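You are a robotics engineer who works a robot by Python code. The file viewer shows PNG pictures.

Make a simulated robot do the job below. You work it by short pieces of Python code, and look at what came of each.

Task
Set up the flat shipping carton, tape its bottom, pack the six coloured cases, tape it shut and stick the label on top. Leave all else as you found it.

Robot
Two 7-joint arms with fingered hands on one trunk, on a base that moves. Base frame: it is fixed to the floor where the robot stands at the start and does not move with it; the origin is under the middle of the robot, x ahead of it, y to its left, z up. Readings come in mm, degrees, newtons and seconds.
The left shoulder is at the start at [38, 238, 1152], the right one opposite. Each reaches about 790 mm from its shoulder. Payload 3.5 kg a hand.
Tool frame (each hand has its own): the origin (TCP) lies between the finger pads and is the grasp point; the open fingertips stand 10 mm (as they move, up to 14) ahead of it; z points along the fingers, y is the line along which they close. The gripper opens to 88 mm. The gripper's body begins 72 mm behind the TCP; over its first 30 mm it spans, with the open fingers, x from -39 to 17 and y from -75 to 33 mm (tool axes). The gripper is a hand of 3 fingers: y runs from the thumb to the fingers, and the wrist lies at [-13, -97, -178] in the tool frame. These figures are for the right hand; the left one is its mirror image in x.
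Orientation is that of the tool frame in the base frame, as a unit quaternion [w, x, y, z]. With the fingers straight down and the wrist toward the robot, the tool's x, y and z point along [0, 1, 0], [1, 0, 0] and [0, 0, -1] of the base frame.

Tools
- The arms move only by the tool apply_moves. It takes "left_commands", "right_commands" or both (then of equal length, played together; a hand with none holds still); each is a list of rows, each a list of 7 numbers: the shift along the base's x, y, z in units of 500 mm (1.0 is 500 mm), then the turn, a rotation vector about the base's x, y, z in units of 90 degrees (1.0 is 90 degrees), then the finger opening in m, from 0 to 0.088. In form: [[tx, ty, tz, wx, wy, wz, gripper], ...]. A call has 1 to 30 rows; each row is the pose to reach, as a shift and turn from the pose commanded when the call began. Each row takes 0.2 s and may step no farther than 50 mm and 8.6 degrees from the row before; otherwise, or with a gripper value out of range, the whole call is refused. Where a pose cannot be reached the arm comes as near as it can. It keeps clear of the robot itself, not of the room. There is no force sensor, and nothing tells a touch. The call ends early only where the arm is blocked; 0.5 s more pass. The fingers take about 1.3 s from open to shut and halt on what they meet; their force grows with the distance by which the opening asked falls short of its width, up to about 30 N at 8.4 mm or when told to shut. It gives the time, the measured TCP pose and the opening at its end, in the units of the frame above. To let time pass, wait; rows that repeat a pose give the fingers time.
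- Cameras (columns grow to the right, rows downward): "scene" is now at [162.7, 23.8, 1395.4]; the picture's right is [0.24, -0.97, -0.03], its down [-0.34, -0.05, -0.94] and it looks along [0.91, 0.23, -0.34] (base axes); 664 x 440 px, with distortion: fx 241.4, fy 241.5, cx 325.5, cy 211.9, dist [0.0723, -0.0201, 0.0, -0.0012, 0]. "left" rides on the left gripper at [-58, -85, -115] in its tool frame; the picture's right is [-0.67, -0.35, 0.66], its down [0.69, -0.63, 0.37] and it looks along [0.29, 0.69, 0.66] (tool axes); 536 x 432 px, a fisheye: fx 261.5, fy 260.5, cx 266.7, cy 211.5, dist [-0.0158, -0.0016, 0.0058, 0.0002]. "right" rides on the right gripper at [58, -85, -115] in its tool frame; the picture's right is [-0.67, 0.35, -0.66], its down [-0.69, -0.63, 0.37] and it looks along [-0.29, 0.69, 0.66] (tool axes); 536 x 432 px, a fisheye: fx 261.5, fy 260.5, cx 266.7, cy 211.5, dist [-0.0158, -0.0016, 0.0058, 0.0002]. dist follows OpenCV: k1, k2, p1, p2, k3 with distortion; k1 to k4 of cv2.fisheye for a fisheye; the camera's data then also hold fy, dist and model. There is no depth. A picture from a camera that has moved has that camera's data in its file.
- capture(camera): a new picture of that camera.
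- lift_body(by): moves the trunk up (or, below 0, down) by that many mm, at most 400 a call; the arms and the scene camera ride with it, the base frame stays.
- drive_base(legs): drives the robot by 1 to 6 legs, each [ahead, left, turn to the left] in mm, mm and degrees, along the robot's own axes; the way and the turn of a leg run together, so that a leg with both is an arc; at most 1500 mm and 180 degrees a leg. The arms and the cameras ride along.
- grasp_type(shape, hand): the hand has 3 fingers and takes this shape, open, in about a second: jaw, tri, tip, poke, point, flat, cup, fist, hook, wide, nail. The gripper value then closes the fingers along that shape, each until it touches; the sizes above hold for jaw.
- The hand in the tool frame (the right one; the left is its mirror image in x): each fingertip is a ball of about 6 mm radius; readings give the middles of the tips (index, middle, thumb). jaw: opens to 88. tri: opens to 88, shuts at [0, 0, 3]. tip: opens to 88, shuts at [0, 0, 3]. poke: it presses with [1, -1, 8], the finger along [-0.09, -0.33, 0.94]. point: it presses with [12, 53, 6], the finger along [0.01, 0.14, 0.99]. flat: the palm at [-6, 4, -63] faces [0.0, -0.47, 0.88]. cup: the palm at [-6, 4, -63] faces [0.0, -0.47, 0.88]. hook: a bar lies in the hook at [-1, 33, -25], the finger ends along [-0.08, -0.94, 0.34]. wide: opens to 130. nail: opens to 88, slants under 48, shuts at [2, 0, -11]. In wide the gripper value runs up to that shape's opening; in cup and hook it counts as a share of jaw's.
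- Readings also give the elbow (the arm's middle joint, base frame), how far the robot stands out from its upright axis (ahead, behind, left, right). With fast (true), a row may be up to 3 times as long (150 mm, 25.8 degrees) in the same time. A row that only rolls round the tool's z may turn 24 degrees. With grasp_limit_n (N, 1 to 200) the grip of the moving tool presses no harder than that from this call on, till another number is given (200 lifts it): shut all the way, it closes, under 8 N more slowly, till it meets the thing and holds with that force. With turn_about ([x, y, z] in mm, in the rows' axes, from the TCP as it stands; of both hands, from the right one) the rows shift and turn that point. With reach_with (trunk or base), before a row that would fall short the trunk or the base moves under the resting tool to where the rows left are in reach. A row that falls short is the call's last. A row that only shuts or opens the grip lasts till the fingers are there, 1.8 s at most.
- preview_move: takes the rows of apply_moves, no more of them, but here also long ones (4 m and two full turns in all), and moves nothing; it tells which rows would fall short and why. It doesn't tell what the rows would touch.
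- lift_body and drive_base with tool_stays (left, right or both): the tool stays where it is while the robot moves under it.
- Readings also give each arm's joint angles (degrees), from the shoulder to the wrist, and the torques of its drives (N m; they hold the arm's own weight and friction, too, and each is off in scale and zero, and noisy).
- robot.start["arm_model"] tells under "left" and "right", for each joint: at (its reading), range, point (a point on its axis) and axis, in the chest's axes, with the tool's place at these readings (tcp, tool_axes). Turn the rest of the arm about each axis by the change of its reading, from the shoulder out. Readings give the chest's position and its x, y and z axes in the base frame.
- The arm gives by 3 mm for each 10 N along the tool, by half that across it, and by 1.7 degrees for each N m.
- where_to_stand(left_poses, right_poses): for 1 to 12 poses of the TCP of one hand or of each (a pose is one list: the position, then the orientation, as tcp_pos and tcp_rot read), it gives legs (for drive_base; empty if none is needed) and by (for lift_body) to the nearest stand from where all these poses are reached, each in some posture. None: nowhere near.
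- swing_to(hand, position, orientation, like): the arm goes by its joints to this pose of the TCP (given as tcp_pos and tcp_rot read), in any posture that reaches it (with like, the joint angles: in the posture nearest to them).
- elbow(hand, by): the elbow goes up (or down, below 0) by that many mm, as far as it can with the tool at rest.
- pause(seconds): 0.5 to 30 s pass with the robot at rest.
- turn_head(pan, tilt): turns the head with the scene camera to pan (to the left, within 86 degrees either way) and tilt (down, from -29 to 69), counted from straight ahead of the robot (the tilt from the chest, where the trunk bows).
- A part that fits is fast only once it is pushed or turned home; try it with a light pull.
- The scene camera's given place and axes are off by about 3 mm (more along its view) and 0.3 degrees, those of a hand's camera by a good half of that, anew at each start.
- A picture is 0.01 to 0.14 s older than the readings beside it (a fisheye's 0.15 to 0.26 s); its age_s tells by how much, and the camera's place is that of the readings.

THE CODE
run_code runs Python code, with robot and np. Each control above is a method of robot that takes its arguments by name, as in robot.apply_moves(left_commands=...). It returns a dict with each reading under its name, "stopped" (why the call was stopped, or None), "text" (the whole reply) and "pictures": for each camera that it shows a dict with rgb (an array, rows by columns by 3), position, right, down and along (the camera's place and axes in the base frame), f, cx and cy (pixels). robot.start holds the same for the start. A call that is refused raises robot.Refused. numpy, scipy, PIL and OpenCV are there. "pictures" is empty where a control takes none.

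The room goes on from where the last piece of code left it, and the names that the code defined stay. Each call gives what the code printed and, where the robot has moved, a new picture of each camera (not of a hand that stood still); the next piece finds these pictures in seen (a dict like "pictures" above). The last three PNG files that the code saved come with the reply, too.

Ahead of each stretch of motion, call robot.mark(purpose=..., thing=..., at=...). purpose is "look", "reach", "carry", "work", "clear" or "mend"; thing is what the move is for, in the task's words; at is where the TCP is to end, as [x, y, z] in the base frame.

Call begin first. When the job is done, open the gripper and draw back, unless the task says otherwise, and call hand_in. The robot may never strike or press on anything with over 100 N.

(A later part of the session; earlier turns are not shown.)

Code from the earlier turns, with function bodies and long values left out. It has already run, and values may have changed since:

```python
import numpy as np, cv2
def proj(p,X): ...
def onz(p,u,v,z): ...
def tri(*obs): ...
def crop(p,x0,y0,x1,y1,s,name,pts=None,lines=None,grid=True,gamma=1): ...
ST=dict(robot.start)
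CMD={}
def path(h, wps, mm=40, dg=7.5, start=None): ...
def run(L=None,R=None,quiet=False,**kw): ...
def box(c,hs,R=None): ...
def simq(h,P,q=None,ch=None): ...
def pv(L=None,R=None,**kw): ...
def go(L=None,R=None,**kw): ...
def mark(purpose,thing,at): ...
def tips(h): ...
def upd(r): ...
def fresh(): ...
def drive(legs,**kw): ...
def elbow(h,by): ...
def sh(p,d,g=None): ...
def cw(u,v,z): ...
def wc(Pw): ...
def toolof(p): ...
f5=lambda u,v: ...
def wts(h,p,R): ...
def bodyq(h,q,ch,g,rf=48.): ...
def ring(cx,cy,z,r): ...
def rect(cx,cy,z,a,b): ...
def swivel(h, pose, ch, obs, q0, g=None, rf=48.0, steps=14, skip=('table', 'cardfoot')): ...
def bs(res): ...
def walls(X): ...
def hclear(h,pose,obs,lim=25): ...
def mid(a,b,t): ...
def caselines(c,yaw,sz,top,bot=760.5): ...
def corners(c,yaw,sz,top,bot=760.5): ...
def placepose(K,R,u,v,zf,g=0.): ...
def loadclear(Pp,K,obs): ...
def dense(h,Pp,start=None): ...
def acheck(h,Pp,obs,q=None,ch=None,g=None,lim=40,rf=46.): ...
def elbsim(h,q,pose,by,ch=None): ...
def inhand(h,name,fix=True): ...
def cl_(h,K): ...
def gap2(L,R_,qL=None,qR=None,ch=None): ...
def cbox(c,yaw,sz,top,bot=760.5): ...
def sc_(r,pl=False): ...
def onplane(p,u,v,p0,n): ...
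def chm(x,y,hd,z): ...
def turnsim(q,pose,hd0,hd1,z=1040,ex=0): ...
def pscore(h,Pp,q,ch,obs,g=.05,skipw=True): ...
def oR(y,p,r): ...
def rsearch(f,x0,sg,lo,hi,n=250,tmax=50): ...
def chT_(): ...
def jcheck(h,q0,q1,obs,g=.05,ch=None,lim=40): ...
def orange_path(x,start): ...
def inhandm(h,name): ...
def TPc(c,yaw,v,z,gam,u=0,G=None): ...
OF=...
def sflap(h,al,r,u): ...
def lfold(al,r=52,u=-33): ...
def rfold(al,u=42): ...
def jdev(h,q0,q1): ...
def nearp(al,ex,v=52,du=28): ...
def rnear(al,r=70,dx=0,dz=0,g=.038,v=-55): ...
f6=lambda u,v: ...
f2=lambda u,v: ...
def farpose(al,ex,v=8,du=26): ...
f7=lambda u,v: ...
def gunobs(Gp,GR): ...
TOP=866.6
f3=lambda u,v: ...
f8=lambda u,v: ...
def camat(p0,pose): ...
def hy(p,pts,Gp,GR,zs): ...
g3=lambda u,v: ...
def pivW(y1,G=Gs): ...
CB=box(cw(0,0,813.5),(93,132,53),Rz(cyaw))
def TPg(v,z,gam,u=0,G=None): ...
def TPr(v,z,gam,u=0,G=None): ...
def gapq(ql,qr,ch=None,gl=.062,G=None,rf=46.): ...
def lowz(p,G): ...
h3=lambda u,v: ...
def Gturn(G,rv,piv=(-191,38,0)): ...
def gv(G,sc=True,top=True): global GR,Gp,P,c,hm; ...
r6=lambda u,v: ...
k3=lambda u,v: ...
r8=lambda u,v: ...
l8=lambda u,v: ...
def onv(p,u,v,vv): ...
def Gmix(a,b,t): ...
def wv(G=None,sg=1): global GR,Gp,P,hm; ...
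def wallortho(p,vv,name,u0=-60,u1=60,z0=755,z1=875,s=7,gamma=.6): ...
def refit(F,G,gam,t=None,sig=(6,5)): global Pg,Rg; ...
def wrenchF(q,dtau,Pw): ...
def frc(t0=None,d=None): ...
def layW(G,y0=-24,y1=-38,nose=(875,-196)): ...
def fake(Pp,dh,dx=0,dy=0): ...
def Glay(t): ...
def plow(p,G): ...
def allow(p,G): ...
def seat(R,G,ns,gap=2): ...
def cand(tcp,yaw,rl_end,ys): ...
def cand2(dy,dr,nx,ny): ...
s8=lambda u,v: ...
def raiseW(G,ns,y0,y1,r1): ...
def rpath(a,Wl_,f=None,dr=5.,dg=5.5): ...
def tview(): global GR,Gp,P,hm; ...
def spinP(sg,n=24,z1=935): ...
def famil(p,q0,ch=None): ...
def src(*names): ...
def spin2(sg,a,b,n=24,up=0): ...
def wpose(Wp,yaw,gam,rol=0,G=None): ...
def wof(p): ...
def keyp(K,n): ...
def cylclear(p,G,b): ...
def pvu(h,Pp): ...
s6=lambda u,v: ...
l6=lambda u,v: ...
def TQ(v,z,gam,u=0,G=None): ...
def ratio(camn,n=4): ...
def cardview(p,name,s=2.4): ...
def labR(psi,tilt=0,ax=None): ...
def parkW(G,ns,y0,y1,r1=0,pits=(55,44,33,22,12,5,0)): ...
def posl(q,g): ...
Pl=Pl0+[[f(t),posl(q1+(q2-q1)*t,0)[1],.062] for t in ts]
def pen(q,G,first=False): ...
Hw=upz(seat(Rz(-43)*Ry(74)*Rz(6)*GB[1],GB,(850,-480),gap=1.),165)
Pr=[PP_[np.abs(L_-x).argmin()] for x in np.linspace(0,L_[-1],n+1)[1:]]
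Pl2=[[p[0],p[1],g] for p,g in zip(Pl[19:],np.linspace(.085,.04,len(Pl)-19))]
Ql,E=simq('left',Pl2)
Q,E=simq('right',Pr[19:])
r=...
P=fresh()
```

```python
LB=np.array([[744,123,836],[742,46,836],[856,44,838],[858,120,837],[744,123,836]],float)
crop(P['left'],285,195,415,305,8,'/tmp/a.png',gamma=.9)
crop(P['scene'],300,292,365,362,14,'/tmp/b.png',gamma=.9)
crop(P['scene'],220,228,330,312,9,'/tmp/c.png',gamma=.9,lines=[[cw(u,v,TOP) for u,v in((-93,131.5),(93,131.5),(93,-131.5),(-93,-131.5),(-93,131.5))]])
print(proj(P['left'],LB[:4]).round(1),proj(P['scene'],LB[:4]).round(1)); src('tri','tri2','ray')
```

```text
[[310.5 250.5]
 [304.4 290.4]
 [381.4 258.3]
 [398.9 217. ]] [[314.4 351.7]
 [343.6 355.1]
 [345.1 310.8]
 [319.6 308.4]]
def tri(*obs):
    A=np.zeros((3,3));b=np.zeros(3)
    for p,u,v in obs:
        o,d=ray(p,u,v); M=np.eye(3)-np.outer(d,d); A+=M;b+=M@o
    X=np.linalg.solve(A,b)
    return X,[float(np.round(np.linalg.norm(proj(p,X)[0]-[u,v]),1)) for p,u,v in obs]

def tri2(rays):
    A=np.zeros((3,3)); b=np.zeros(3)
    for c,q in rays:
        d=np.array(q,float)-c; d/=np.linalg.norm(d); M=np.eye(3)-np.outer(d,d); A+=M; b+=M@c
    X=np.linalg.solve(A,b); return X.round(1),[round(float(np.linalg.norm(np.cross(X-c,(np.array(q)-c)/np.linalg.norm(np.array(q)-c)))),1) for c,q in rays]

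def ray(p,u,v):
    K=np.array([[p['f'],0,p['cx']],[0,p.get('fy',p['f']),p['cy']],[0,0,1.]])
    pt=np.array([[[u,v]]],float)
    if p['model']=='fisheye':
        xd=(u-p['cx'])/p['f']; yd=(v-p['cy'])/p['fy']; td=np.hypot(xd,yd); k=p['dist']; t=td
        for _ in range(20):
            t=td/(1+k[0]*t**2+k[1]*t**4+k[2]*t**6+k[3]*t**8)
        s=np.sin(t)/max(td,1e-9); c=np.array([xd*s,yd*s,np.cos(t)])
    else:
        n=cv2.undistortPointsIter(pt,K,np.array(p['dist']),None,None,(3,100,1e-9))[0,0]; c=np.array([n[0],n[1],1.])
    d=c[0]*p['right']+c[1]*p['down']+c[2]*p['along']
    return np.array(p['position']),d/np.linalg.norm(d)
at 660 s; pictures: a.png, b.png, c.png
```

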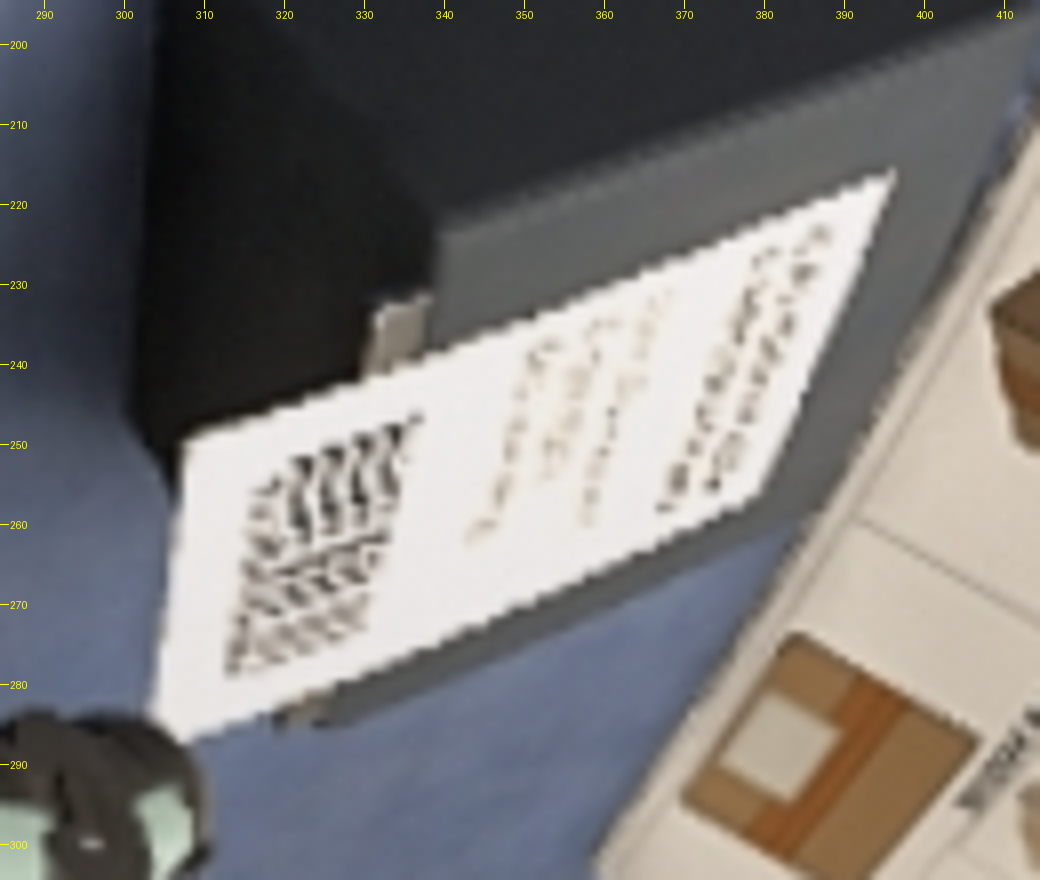

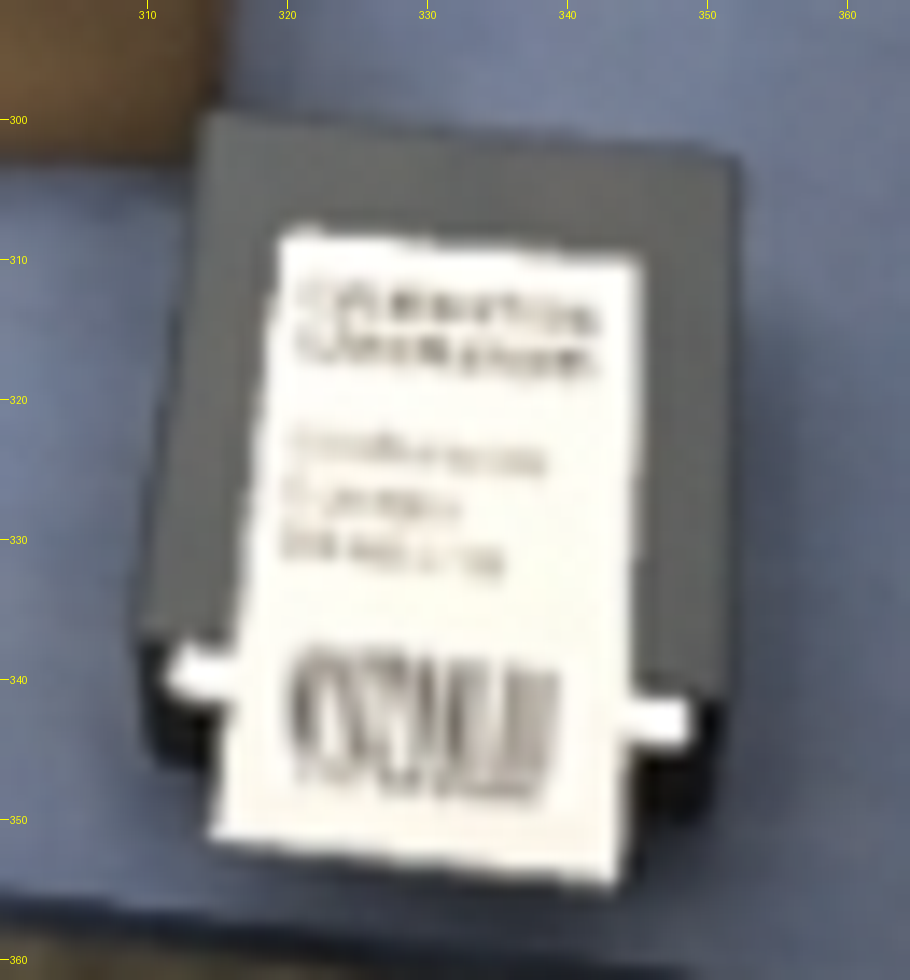

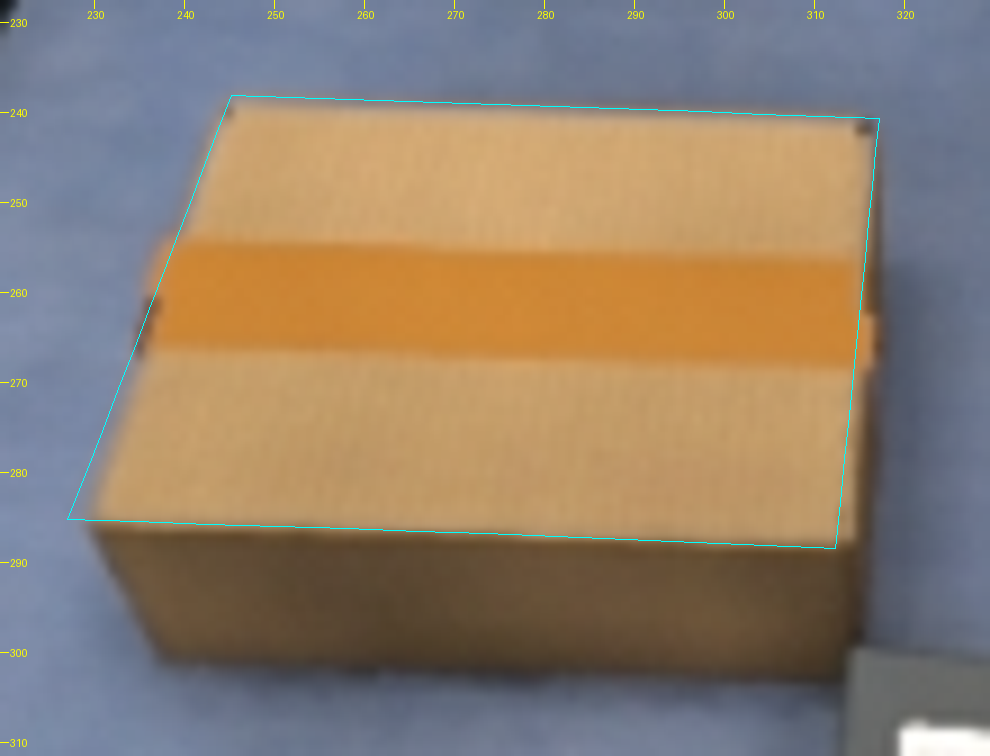

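```python
a8=lambda u,v:(285+u/8-.5,195+v/8-.5); b14=lambda u,v:(300+u/14-.5,292+v/14-.5); c9=lambda u,v:(220+u/9-.5,228+v/9-.5)
for nm,l,s in(('FL',(184,441),(210,838)),('BL',(896,170),(280,233)),('BR',(762,493),(640,262)),('lipFL',(376,308),(167,692)),('bodyFL',(440,232),(138,632))):
    print(nm,*tri((P['left'],*a8(*l)),(P['scene'],*b14(*s))))
print('FR',onz(P['scene'],*b14(618,887),836))
for nm,uv in dict(NL=(90,525),NR=(853,541),FL=(232,98),FR=(868,120),tNL=(148,345),tNR=(872,368),tFL=(163,238),tFR=(860,262)).items(): print(nm,wc(onz(P['scene'],*c9(*uv),TOP)).round(1))
print(P['left']['position'],ST['left_tcp_pos'],toolof(P['left'])[0])
```

```text
FL [743.8 122.6 833.9] [1.8, 0.7]
BL [858.5 119.9 834.1] [1.2, 0.5]
BR [858.3  42.9 833.7] [0.9, 0.5]
lipFL [768.6 133.8 833.2] [1.4, 0.5]
bodyFL [778.7 140.6 831.2] [2.2, 0.9]
FR [742.7  45.9 836. ]
NL [-94.7 123.3 866.6]
NR [ -90.  -137.1  866.6]
FL [ 91.9 131.  866.6]
FR [  92.  -127.   866.6]
tNL [-23.8 127.  866.6]
tNR [ -22.4 -138.   866.6]
tFL [ 23.1 136.7 866.6]
tFR [  23.5 -129.7  866.6]
[665.3 318.2 963.4] [694.2, 190.8, 879.2] [694.5 191.9 881.7]
at 660 s; pictures: none, as the robot has not moved
```

```python
P0=P; RL=labR(-58); pA=[np.array([754,111,834.5]),RL,.034]
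pre=sh(pA,RL.apply([0,0,-30]))
Pp=path('left',[sh(pA,RL.apply([0,0,-62])+[0,0,6])+[25],pre+[16]],dg=4)
Pfull=Pp+path('left',[pA],start=pre); print(pv(L=Pfull)); acheck('left',Pfull,{'table':OF['table'],'disp':box([832,82,796],(54,59,36)),'carton':CB},lim=100)
mark('reach','label',pA[0])
r=go(L=Pp); print(ST['left_fingertips'])
P=fresh(); crop(P['left'],190,150,400,340,5,'/tmp/a.png',gamma=.8,pts=np.vstack([tips('left'),[[743.8,122.6,834],[742.5,46,834],[768.6,133.8,833],[858.5,120,834]]]))
```

```text
every row is in reach
left fingertips at the last pose, as now bent (base frame): [[761.0, 114.0, 810.0], [749.0, 107.0, 810.0], [756.0, 113.0, 862.0]]
left n 7 err 0.001 margin 18 qend [  50.   29. -126.   91.  -44.  -46.  -43.] elb [ 696.  417. 1164.] {'table': (26, 'index', 6), 'disp': (12, 'index', 6)}
left pos [739.2 139.7 836.4] err [1.1 3.3 1.9] [-0.2 -0.1  0.3] w 34.5 q [  47.    34.7 -125.    94.6  -47.8  -46.9  -43.6] elbow [ 683.8  445.7 1165.8]
base [474.2, 73.5, 2.3] chest [444.0, 69.8, 1341.0] t 661.7
[[-4.5, 21.5, 2.4], [9.5, 23.7, 3.4], [-0.3, -22.9, 1.9]]
at 662 s; pictures: scene, left, a.png
```

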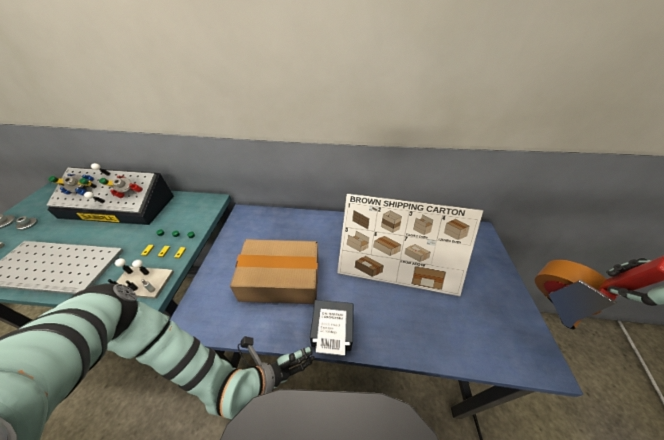

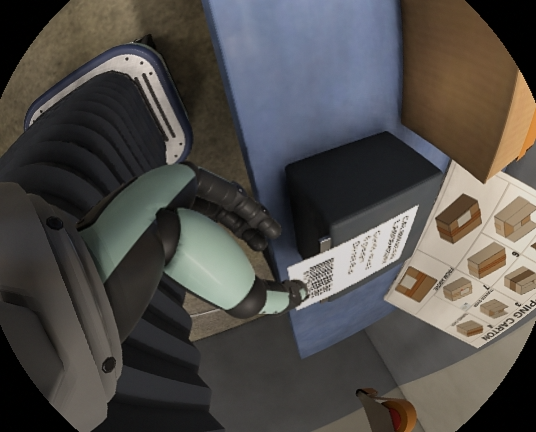

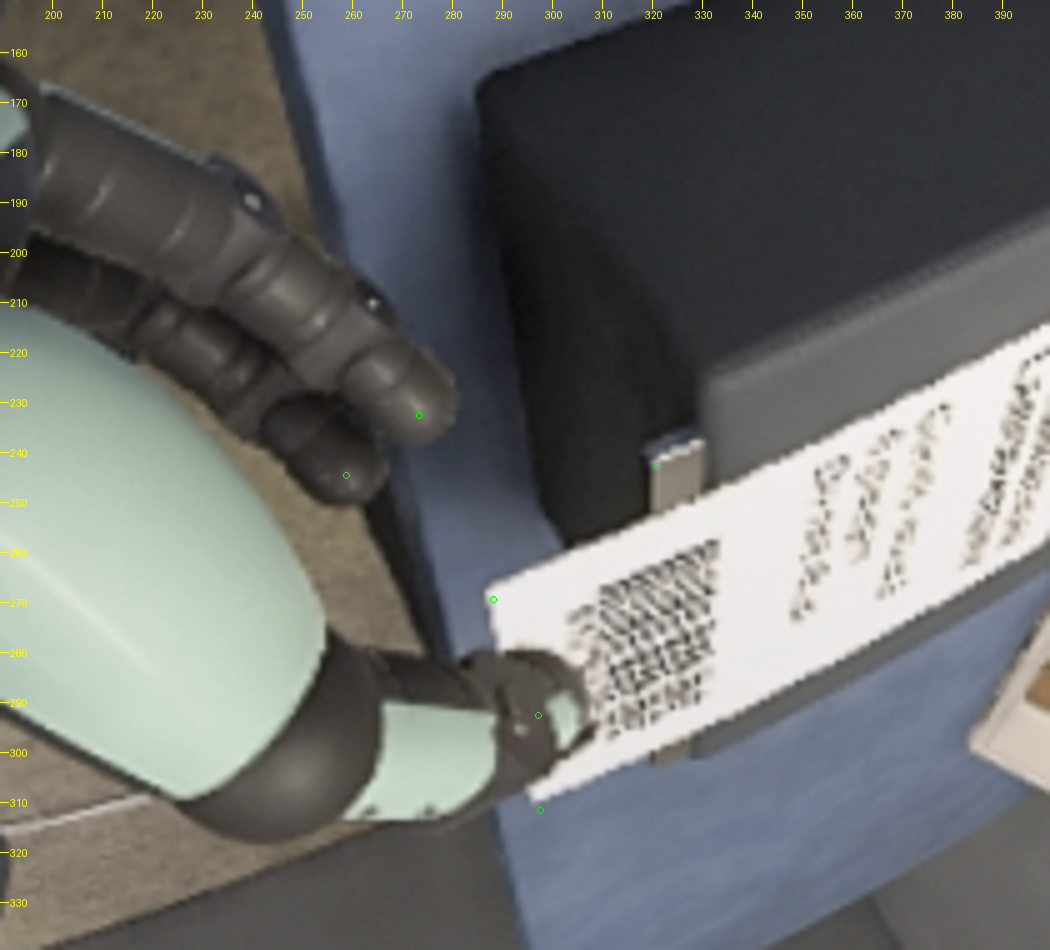

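```python
a5=lambda u,v:(190+u/5-.5,150+v/5-.5)
print('FL',*tri((P0['left'],*a8(184,441)),(P['left'],*a5(485,590)),(P0['scene'],*b14(210,838))))
print('FL z=834,836',onz(P['left'],*a5(485,590),834).round(1),onz(P['left'],*a5(485,590),832.5).round(1),'lip',onz(P['left'],*a5(649,453),832).round(1))
r=robot.preview_move(left_commands=[[0,0,0,0,0,0,.034]]); print(r['text']); print(toolof(P['left'])[0].round(1),CMD['left'][0].round(1),tips('left').round(1))
```

```text
FL [743.8 122.7 833.1] [1.7, 1.3, 0.9]
FL z=834,836 [743.  125.6 834. ] [743.3 123.1 832.5] lip [768. 136. 832.]
every row is in reach
left fingertips at the last pose, as now bent (base frame): [[745.0, 140.0, 814.0], [733.0, 132.0, 813.0], [740.0, 138.0, 859.0]]
[738.1 139.6 837.5] [738.1 136.4 834.5] [[744.3 140.  814.9]
 [733.  131.6 812.7]
 [740.4 138.3 859.3]]
at 662 s; pictures: scene
```

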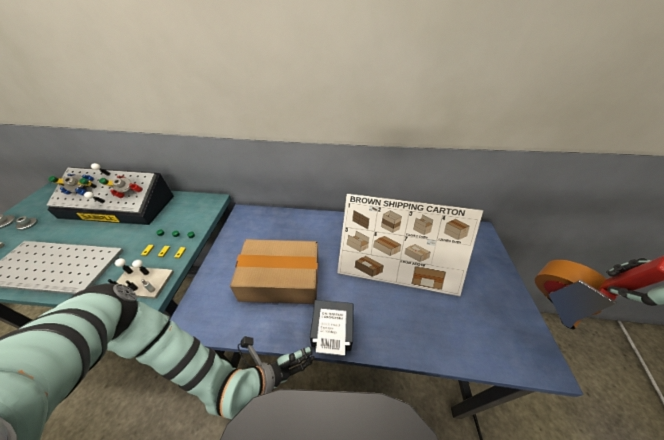

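```python
pA=[np.array([754,110.5,833.]),RL,.026]
r=go(L=path('left',[pA],mm=9)); print(tips('left').round(1).tolist())
P=fresh(); print(toolof(P['left'])[0].round(1))
crop(P['left'],190,150,400,340,5,'/tmp/a.png',gamma=.8,pts=np.vstack([tips('left'),[[743.8,122.7,833.1],[742.5,46,833.1],[768.6,133.8,832],[858.5,120,834]]]))
crop(P['scene'],285,292,365,375,12,'/tmp/b.png',gamma=.9,pts=tips('left'))
```

```text
left pos [754.8 114.6 834.3] err [0.8 4.1 1.3] [-0.2 -0.1  0.2] w 25.3 q [  47.9   30.8 -123.3   91.7  -44.3  -45.   -45.5] elbow [ 693.5  429.7 1162.7]
base [474.2, 73.5, 2.3] chest [444.0, 69.7, 1340.9] t 663.0
[[760.9, 114.6, 815.9], [748.7, 106.8, 816.1], [755.8, 113.4, 853.2]]
[753.6 112.4 835.5]
at 663 s; pictures: scene, left, a.png, b.png
```

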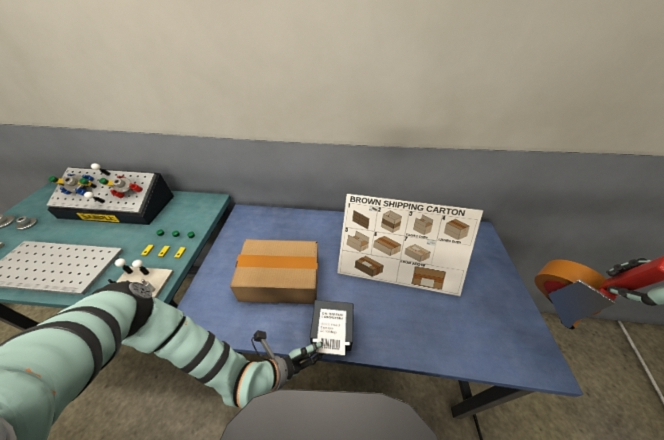

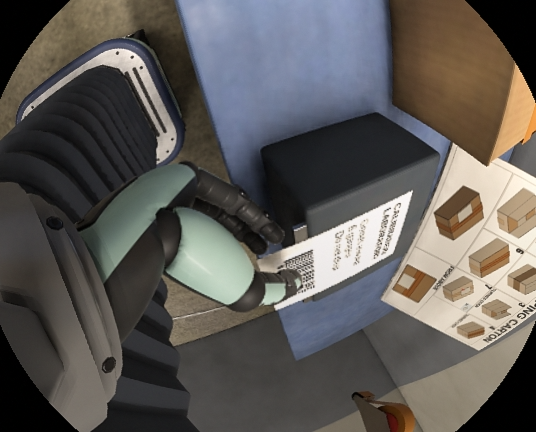

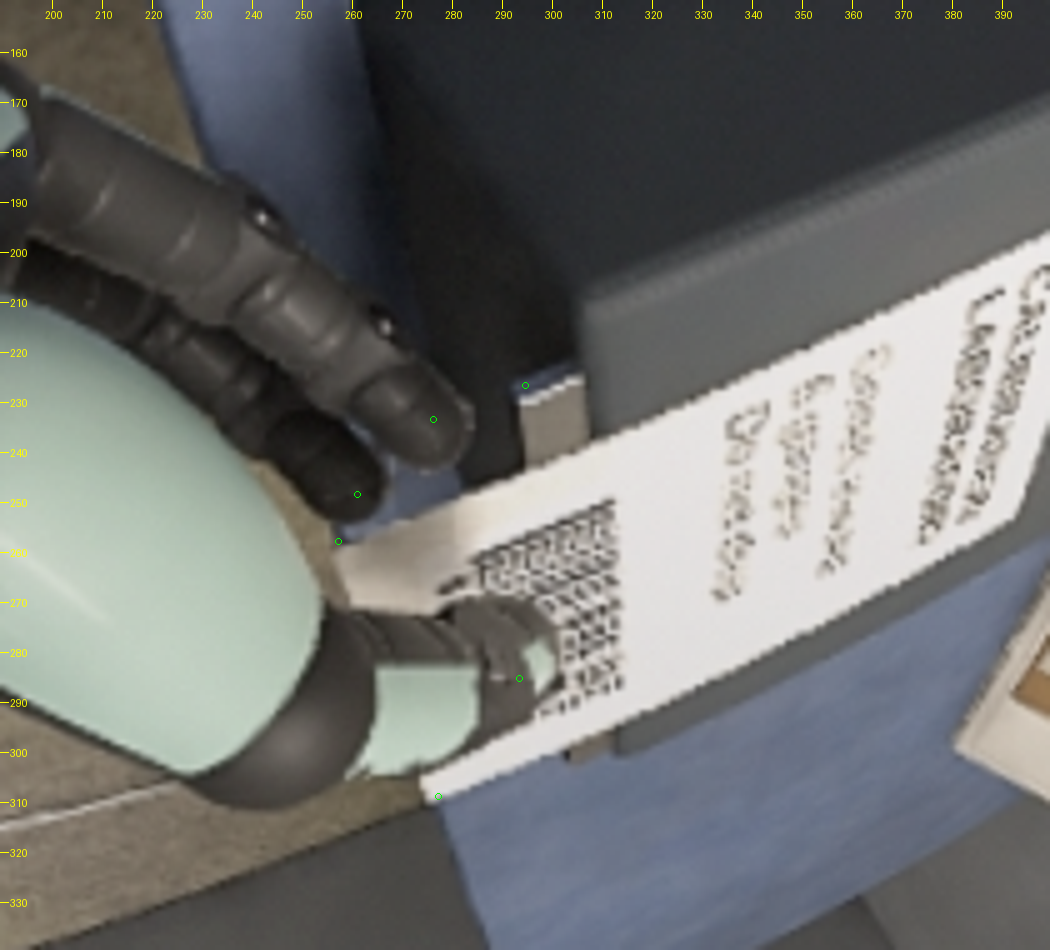

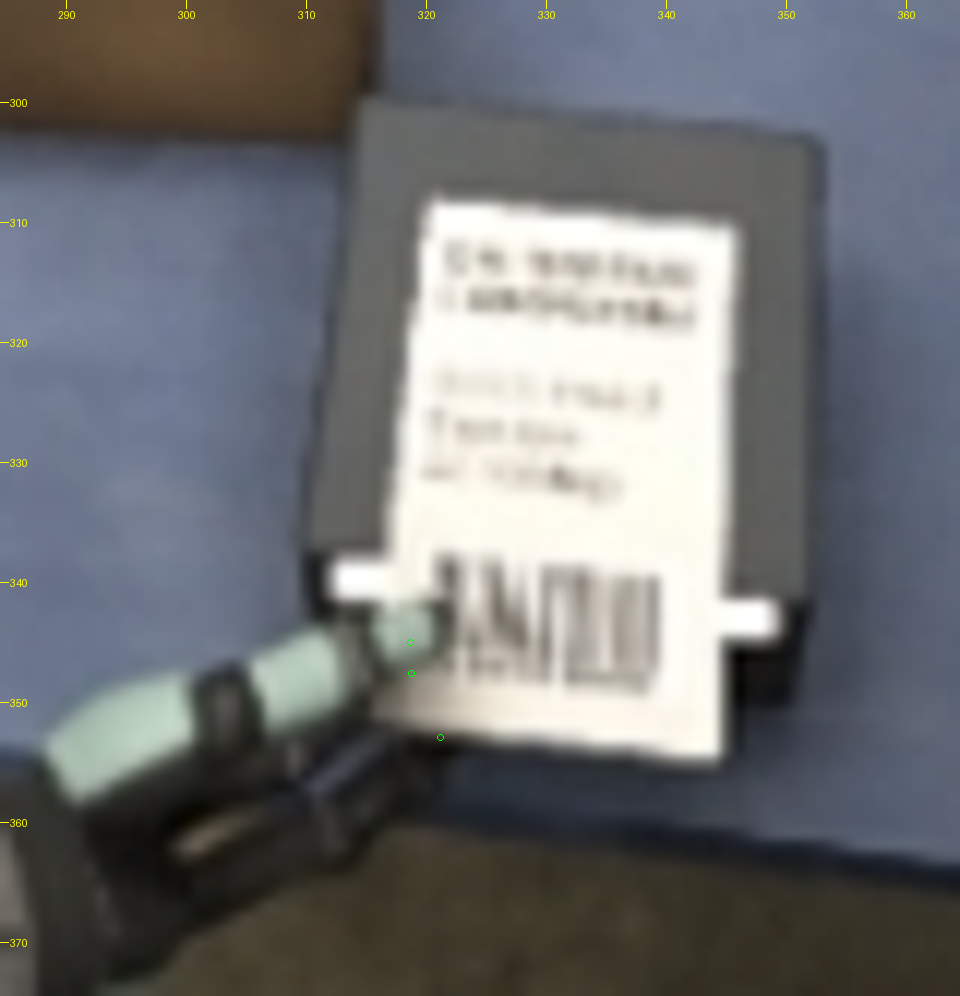

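```python
pA=[np.array([754,107.8,832.2]),RL,.026]
r=run(L=[pA,[pA[0],RL,0.],[pA[0],RL,0.]],grasp_limit_n=12); print(ST['left_fingertips'],tips('left').round(1).tolist())
P=fresh(); print(toolof(P['left'])[0].round(1)); tq=np.array(ST['left_joint torques']); print(tq)
crop(P['left'],190,150,440,340,4,'/tmp/a.png',gamma=.8,pts=np.vstack([tips('left'),[[743.8,122.7,833.1],[742.5,46,833.1],[768.6,133.8,832],[858.5,120,834],[858.3,42.9,833.7]]]))
crop(P['scene'],285,292,365,375,12,'/tmp/b.png',gamma=.9,pts=tips('left'))
```

```text
left pos [755.  110.1 833.9] err [1.  2.3 1.7] [-0.3 -0.1  0. ] w 0.0 q [  47.8   30.4 -123.1   91.5  -43.9  -45.   -45.7] elbow [ 694.9  426.6 1156. ]
base [474.2, 73.5, 2.3] chest [443.8, 69.4, 1340.9] t 665.7
[[-6.2, 1.7, 2.8], [10.3, 3.2, 3.1], [0.4, -5.8, 1.6]] [[761.7, 111.0, 832.2], [747.9, 102.0, 830.7], [755.5, 108.6, 839.7]]
[752.7 110.3 836.2]
[ 7.4  3.9  1.8  1.8 -0.2 -0.3  0. ]
at 666 s; pictures: scene, left, a.png, b.png
```

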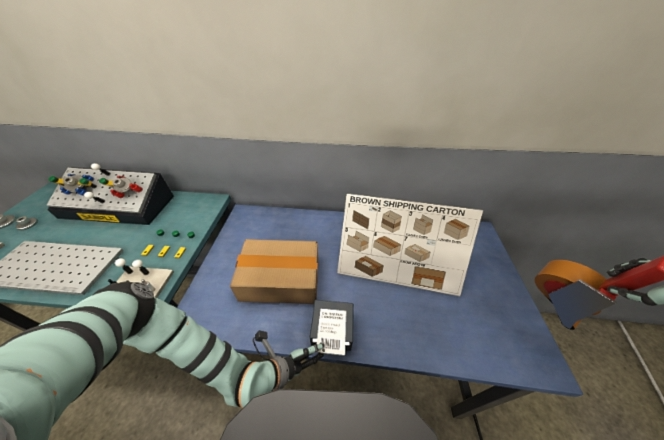

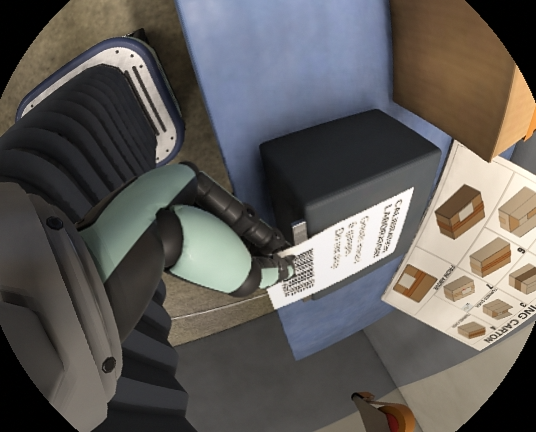

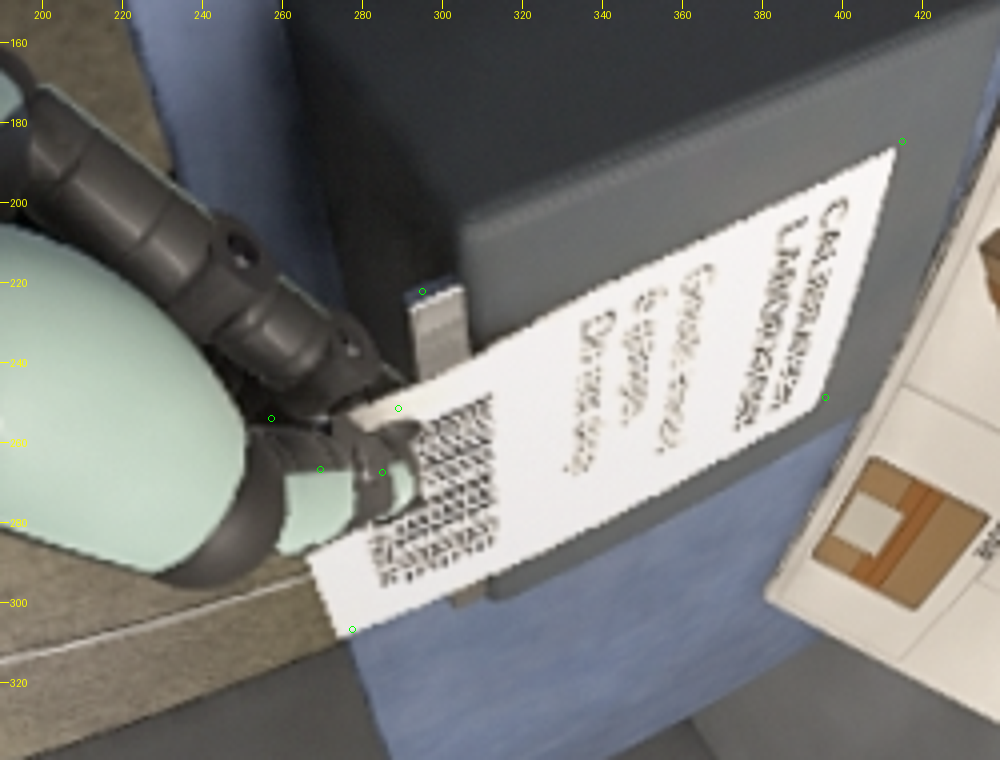

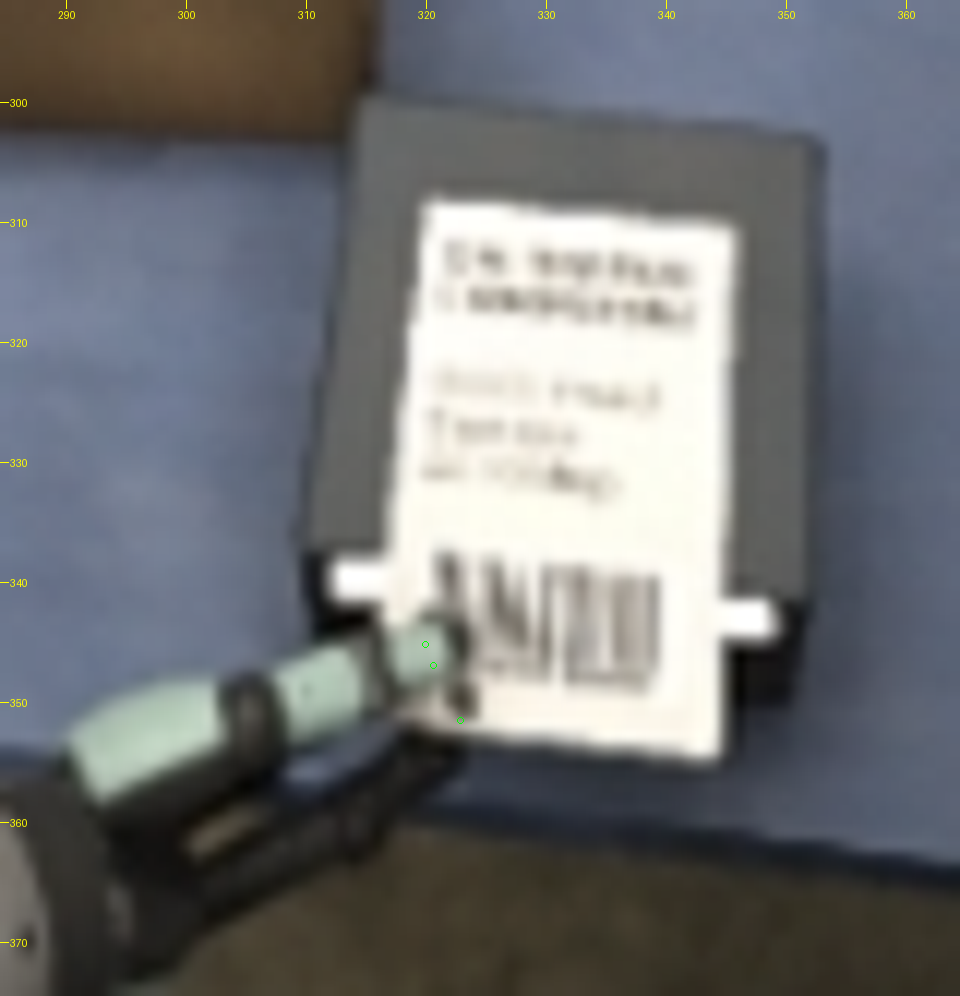

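```python
mark('carry','label',cw(-73,-44,889))
p0=CMD['left']; Pp=path('left',[sh(p0,[-9,1,3])+[3.2],sh(p0,[-18,5,14])+[5]])
r=go(L=Pp); print(ST['left_fingertips'],ST['left_joint torques'])
P=fresh(); print(toolof(P['left'])[0].round(1))
crop(P['left'],190,130,440,340,4,'/tmp/a.png',gamma=.8,pts=np.vstack([tips('left'),[[743.8,122.7,833.1],[742.5,46,833.1],[768.6,133.8,832],[858.5,120,834],[858.3,42.9,833.7]]]))
crop(P['scene'],285,292,365,375,12,'/tmp/b.png',gamma=.9,pts=tips('left'))
```

```text
left pos [735.9 115.5 846.2] err [-0.1  2.7  0. ] [-0.1  0.1  0.1] w 0.0 q [  48.4   32.4 -124.7   97.3  -40.4  -48.9  -48.5] elbow [ 691.6  434.1 1156.9]
base [474.2, 73.5, 2.3] chest [443.8, 69.9, 1340.5] t 667.5
[[-6.2, 1.7, 2.8], [8.0, 3.3, 3.3], [0.4, -5.8, 1.6]] [7.48, 2.19, 2.23, 2.35, -0.39, -0.28, -0.01]
[736.2 115.6 848.4]
at 667 s; pictures: scene, left, a.png, b.png
```

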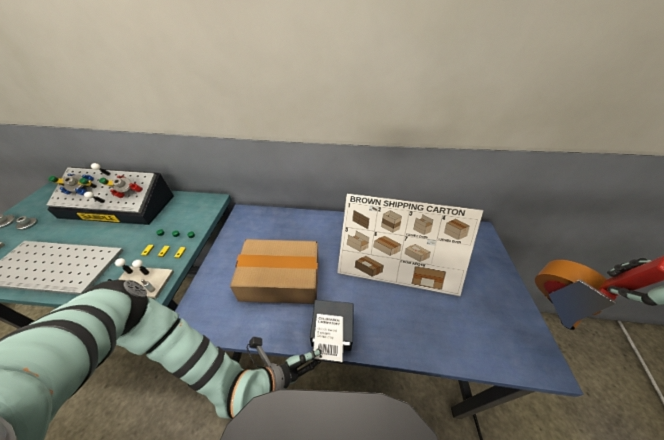

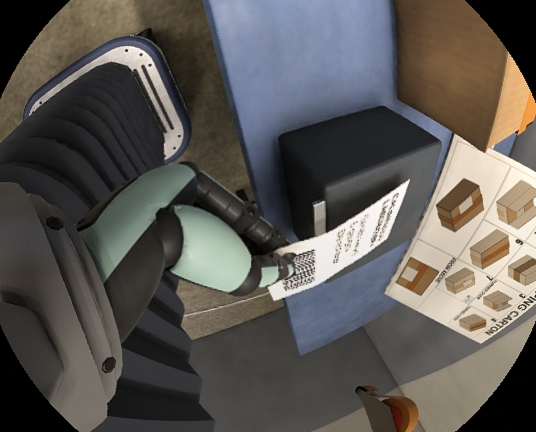

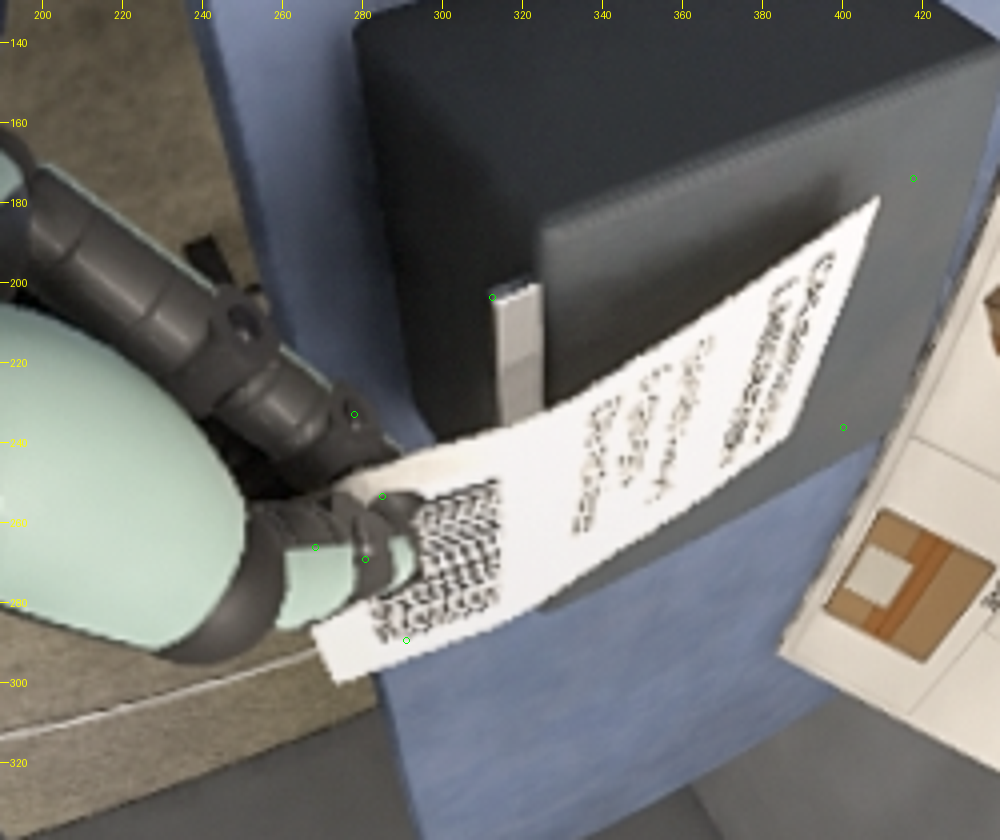

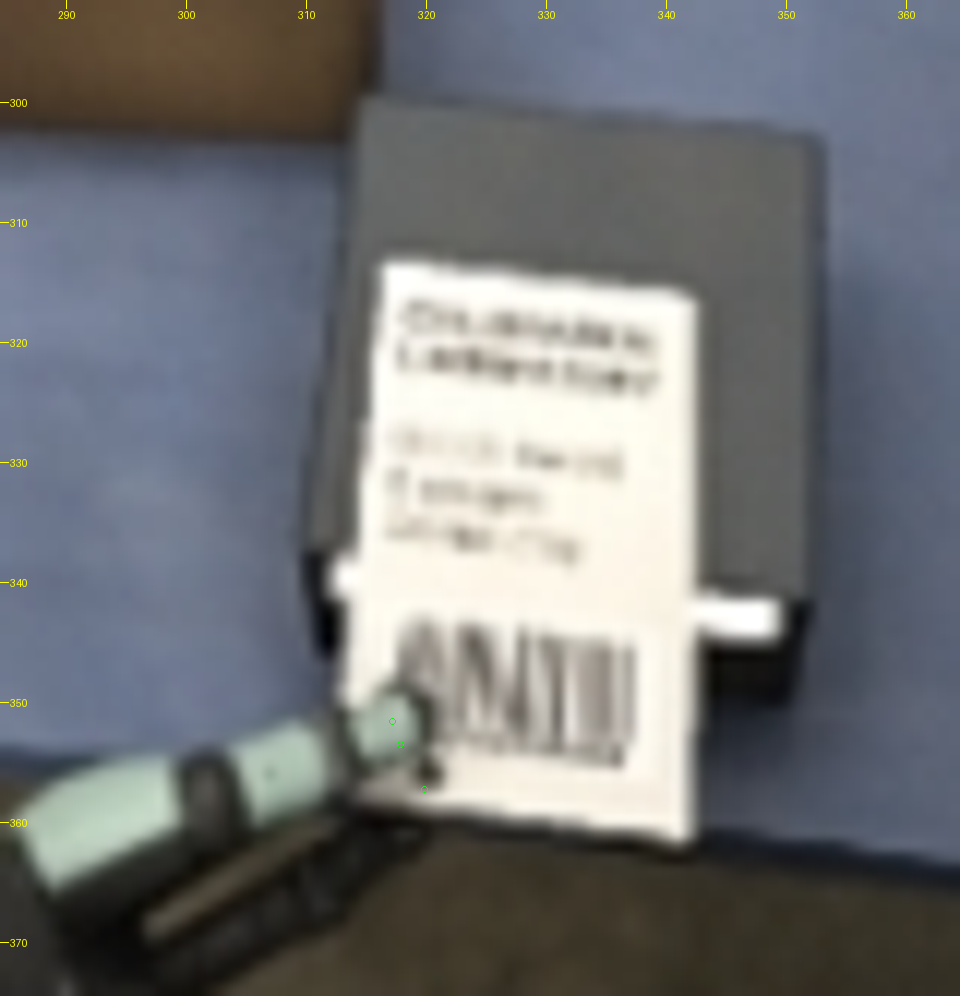

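```python
K1=[[np.array([738,118,880.]),labR(-57),0.,12],[np.array([760,140,925.]),labR(-42),0.,20],[np.array([805,180,950.]),labR(-12),0.,20],[np.array([840,205,955.]),labR(12),0.,20]]
Pp=path('left',K1,dg=6); Q=acheck('left',Pp,{'table':OF['table'],'disp':OF['disp'],'carton':CB},lim=100)
r=go(L=Pp); print(ST['left_fingertips'])
P=fresh(); print(toolof(P['left'])[0].round(1))
crop(P['left'],190,90,470,340,4,'/tmp/a.png',gamma=.8)
crop(P['scene'],220,235,340,345,9,'/tmp/b.png',gamma=.9,pts=tips('left'))
```

```text
left n 15 err 0.001 margin 22 qend [  30.   31.  -82.  111.   17. -111.  -44.] elb [ 629.  434. 1112.] {'table': (60, 'index', 0), 'disp': (0, 'index', 0), 'carton': (94, 'mid', 14)}
left pos [841.9 208.6 956.1] err [1.9 3.6 1.1] [ 0.1 -0.2 -0.1] w 0.0 q [  29.8   31.3  -81.8  111.6   16.1 -111.4  -44.3] elbow [ 628.5  437.5 1109.4]
base [474.2, 73.5, 2.3] chest [443.7, 69.6, 1341.1] t 671.6
[[-2.0, 2.7, 3.4], [9.1, 2.0, 2.3], [1.0, -5.4, 2.6]]
[841.5 207.9 958. ]
at 672 s; pictures: scene, left, a.png, b.png
```

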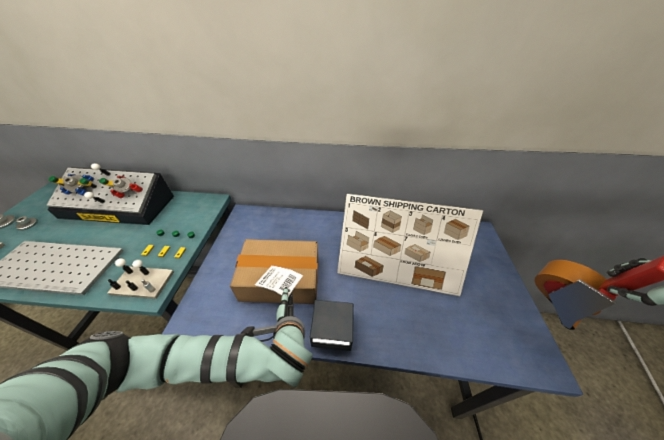

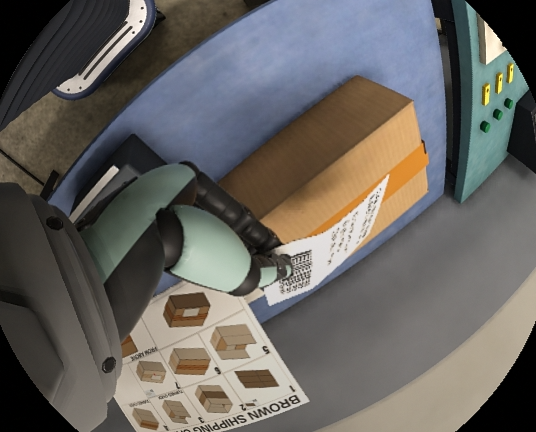

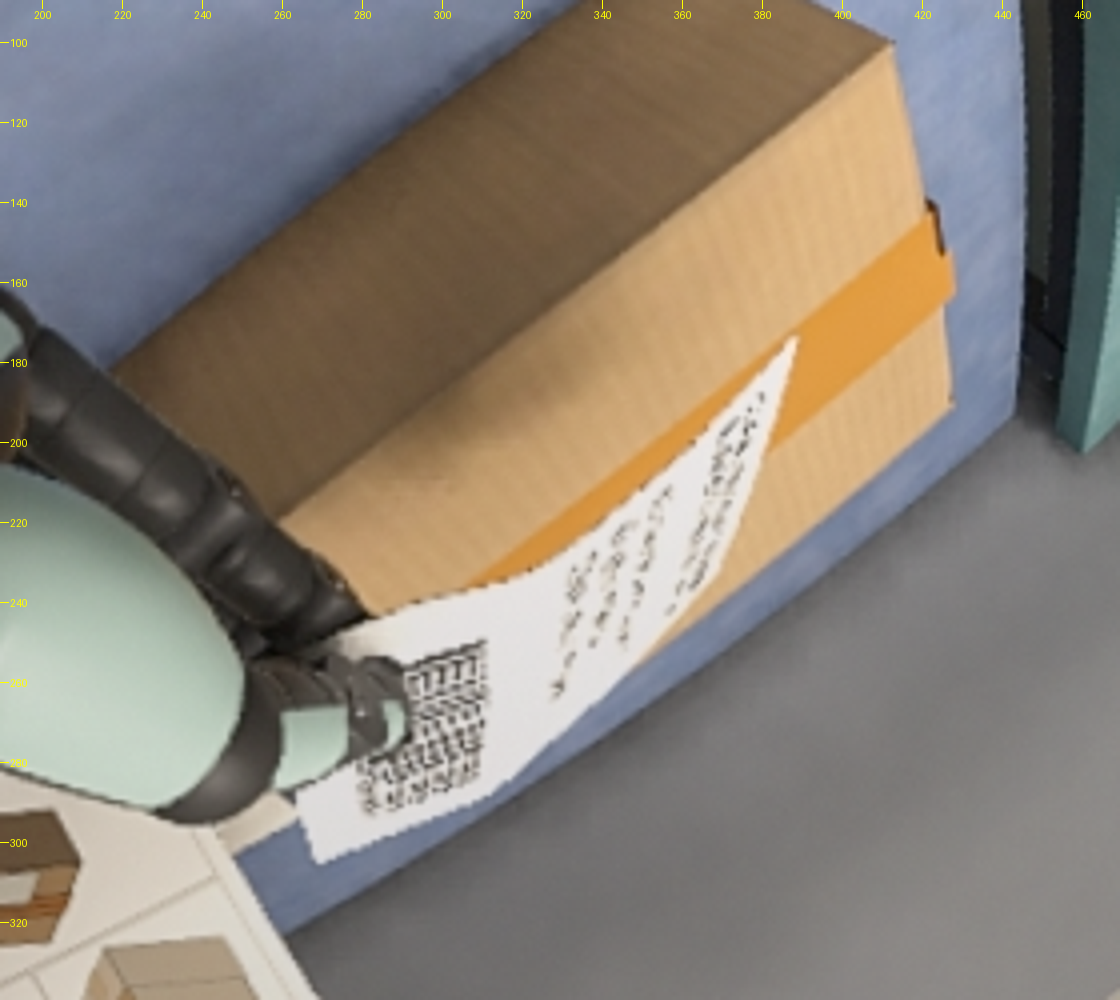

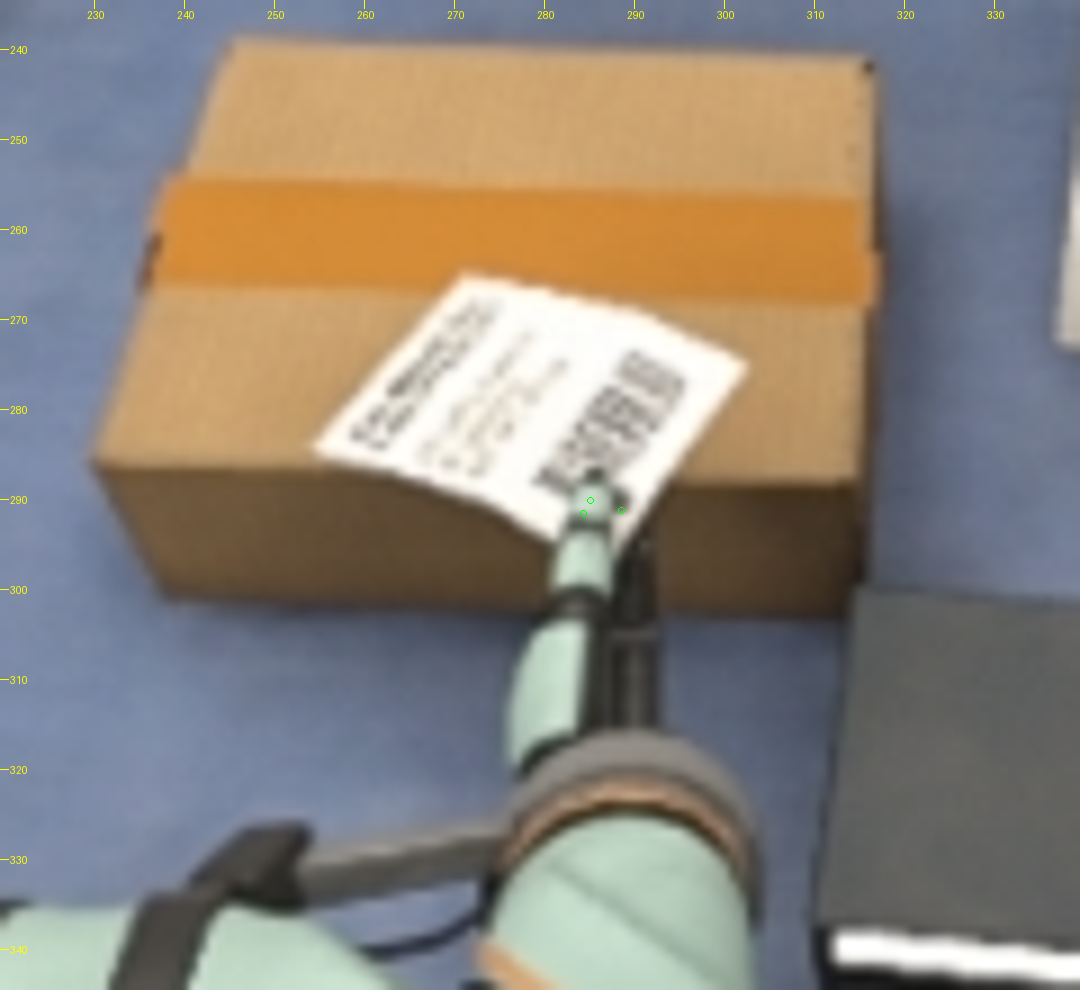

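```python
a4=lambda u,v:(190+u/4-.5,90+v/4-.5); s9=lambda u,v:(220+u/9-.5,235+v/9-.5)
hl=toolof(P['left']); LC={}
for nm,l,s in(('BL',(797,336),(312,448)),('BR',(718,575),(463,272)),('FR',(316,863),(749,367)),('kL',(528,572),(492,508)),('kR',(505,786),(638,310))):
    X_,e=tri((P['left'],*a4(*l)),(P['scene'],*s9(*s))); LC[nm]=hl[1].inv().apply(X_-hl[0]); print(nm,X_.round(1),e,'tool',LC[nm].round(1),'label frame',(RL.apply(LC[nm])).round(1))
print(np.linalg.norm(LC['BL']-LC['BR']),np.linalg.norm(LC['kL']-LC['kR']))
for nm,l,s in(('NL',(893,42),(92,462)),('FL',(953,403),(235,40)),('NLb',(700,-30),(165,598))):
    X_,e=tri((P['left'],*a4(*l)),(P['scene'],*s9(*s))); print(nm,wc(X_).round(1),e, wc(onz(P['left'],*a4(*l),TOP)).round(1))
for uv in((280,520),(500,355),(700,195),(500,565),(800,318),(925,215),(770,445),(945,300)): print(wc(onz(P['left'],*a4(*uv),TOP)).round(1))
```

```text
BL [871.1 304.4 932.9] [0.3, 0.1] tool [-88.2  25.3  48.9] label frame [100.8   5.3 -25.3]
BR [941.1 274.6 925.6] [0.8, 0.3] tool [-44.5  32.7 111.1] label frame [ 96.6 -70.7 -32.7]
FR [897.6 170.2 949.8] [0.3, 0.1] tool [48.5  8.3 47.1] label frame [-16.2 -65.6  -8.3]
kL [843.5 238.3 956.2] [1.1, 0.2] tool [-29.3   1.8   8.3] label frame [29.3  8.5 -1.8]
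kR [915.4 208.5 949.9] [0.3, 0.1] tool [14.8  8.3 72.4] label frame [ 25.8 -69.3  -8.3]
76.43239448386706 78.09370677010494
NL [-90.3 128.9 857.4] [1.0, 0.4] [-100.4  121.7  866.6]
FL [ 97.  135.7 856.9] [0.6, 0.3] [ 77.2 127.9 866.6]
NLb [-112.8  106.3  808. ] [1.1, 0.5] [-153.8   70.6  866.6]
[-98.5 -81.5 866.6]
[-97.5 -14.9 866.6]
[-99.2  49.2 866.6]
[-27.6 -48.3 866.6]
[-32.8  67.1 866.6]
[-32.4 122.7 866.6]
[ 12.3  44.1 866.6]
[ 13.5 127.5 866.6]
at 672 s; pictures: none, as the robot has not moved
```

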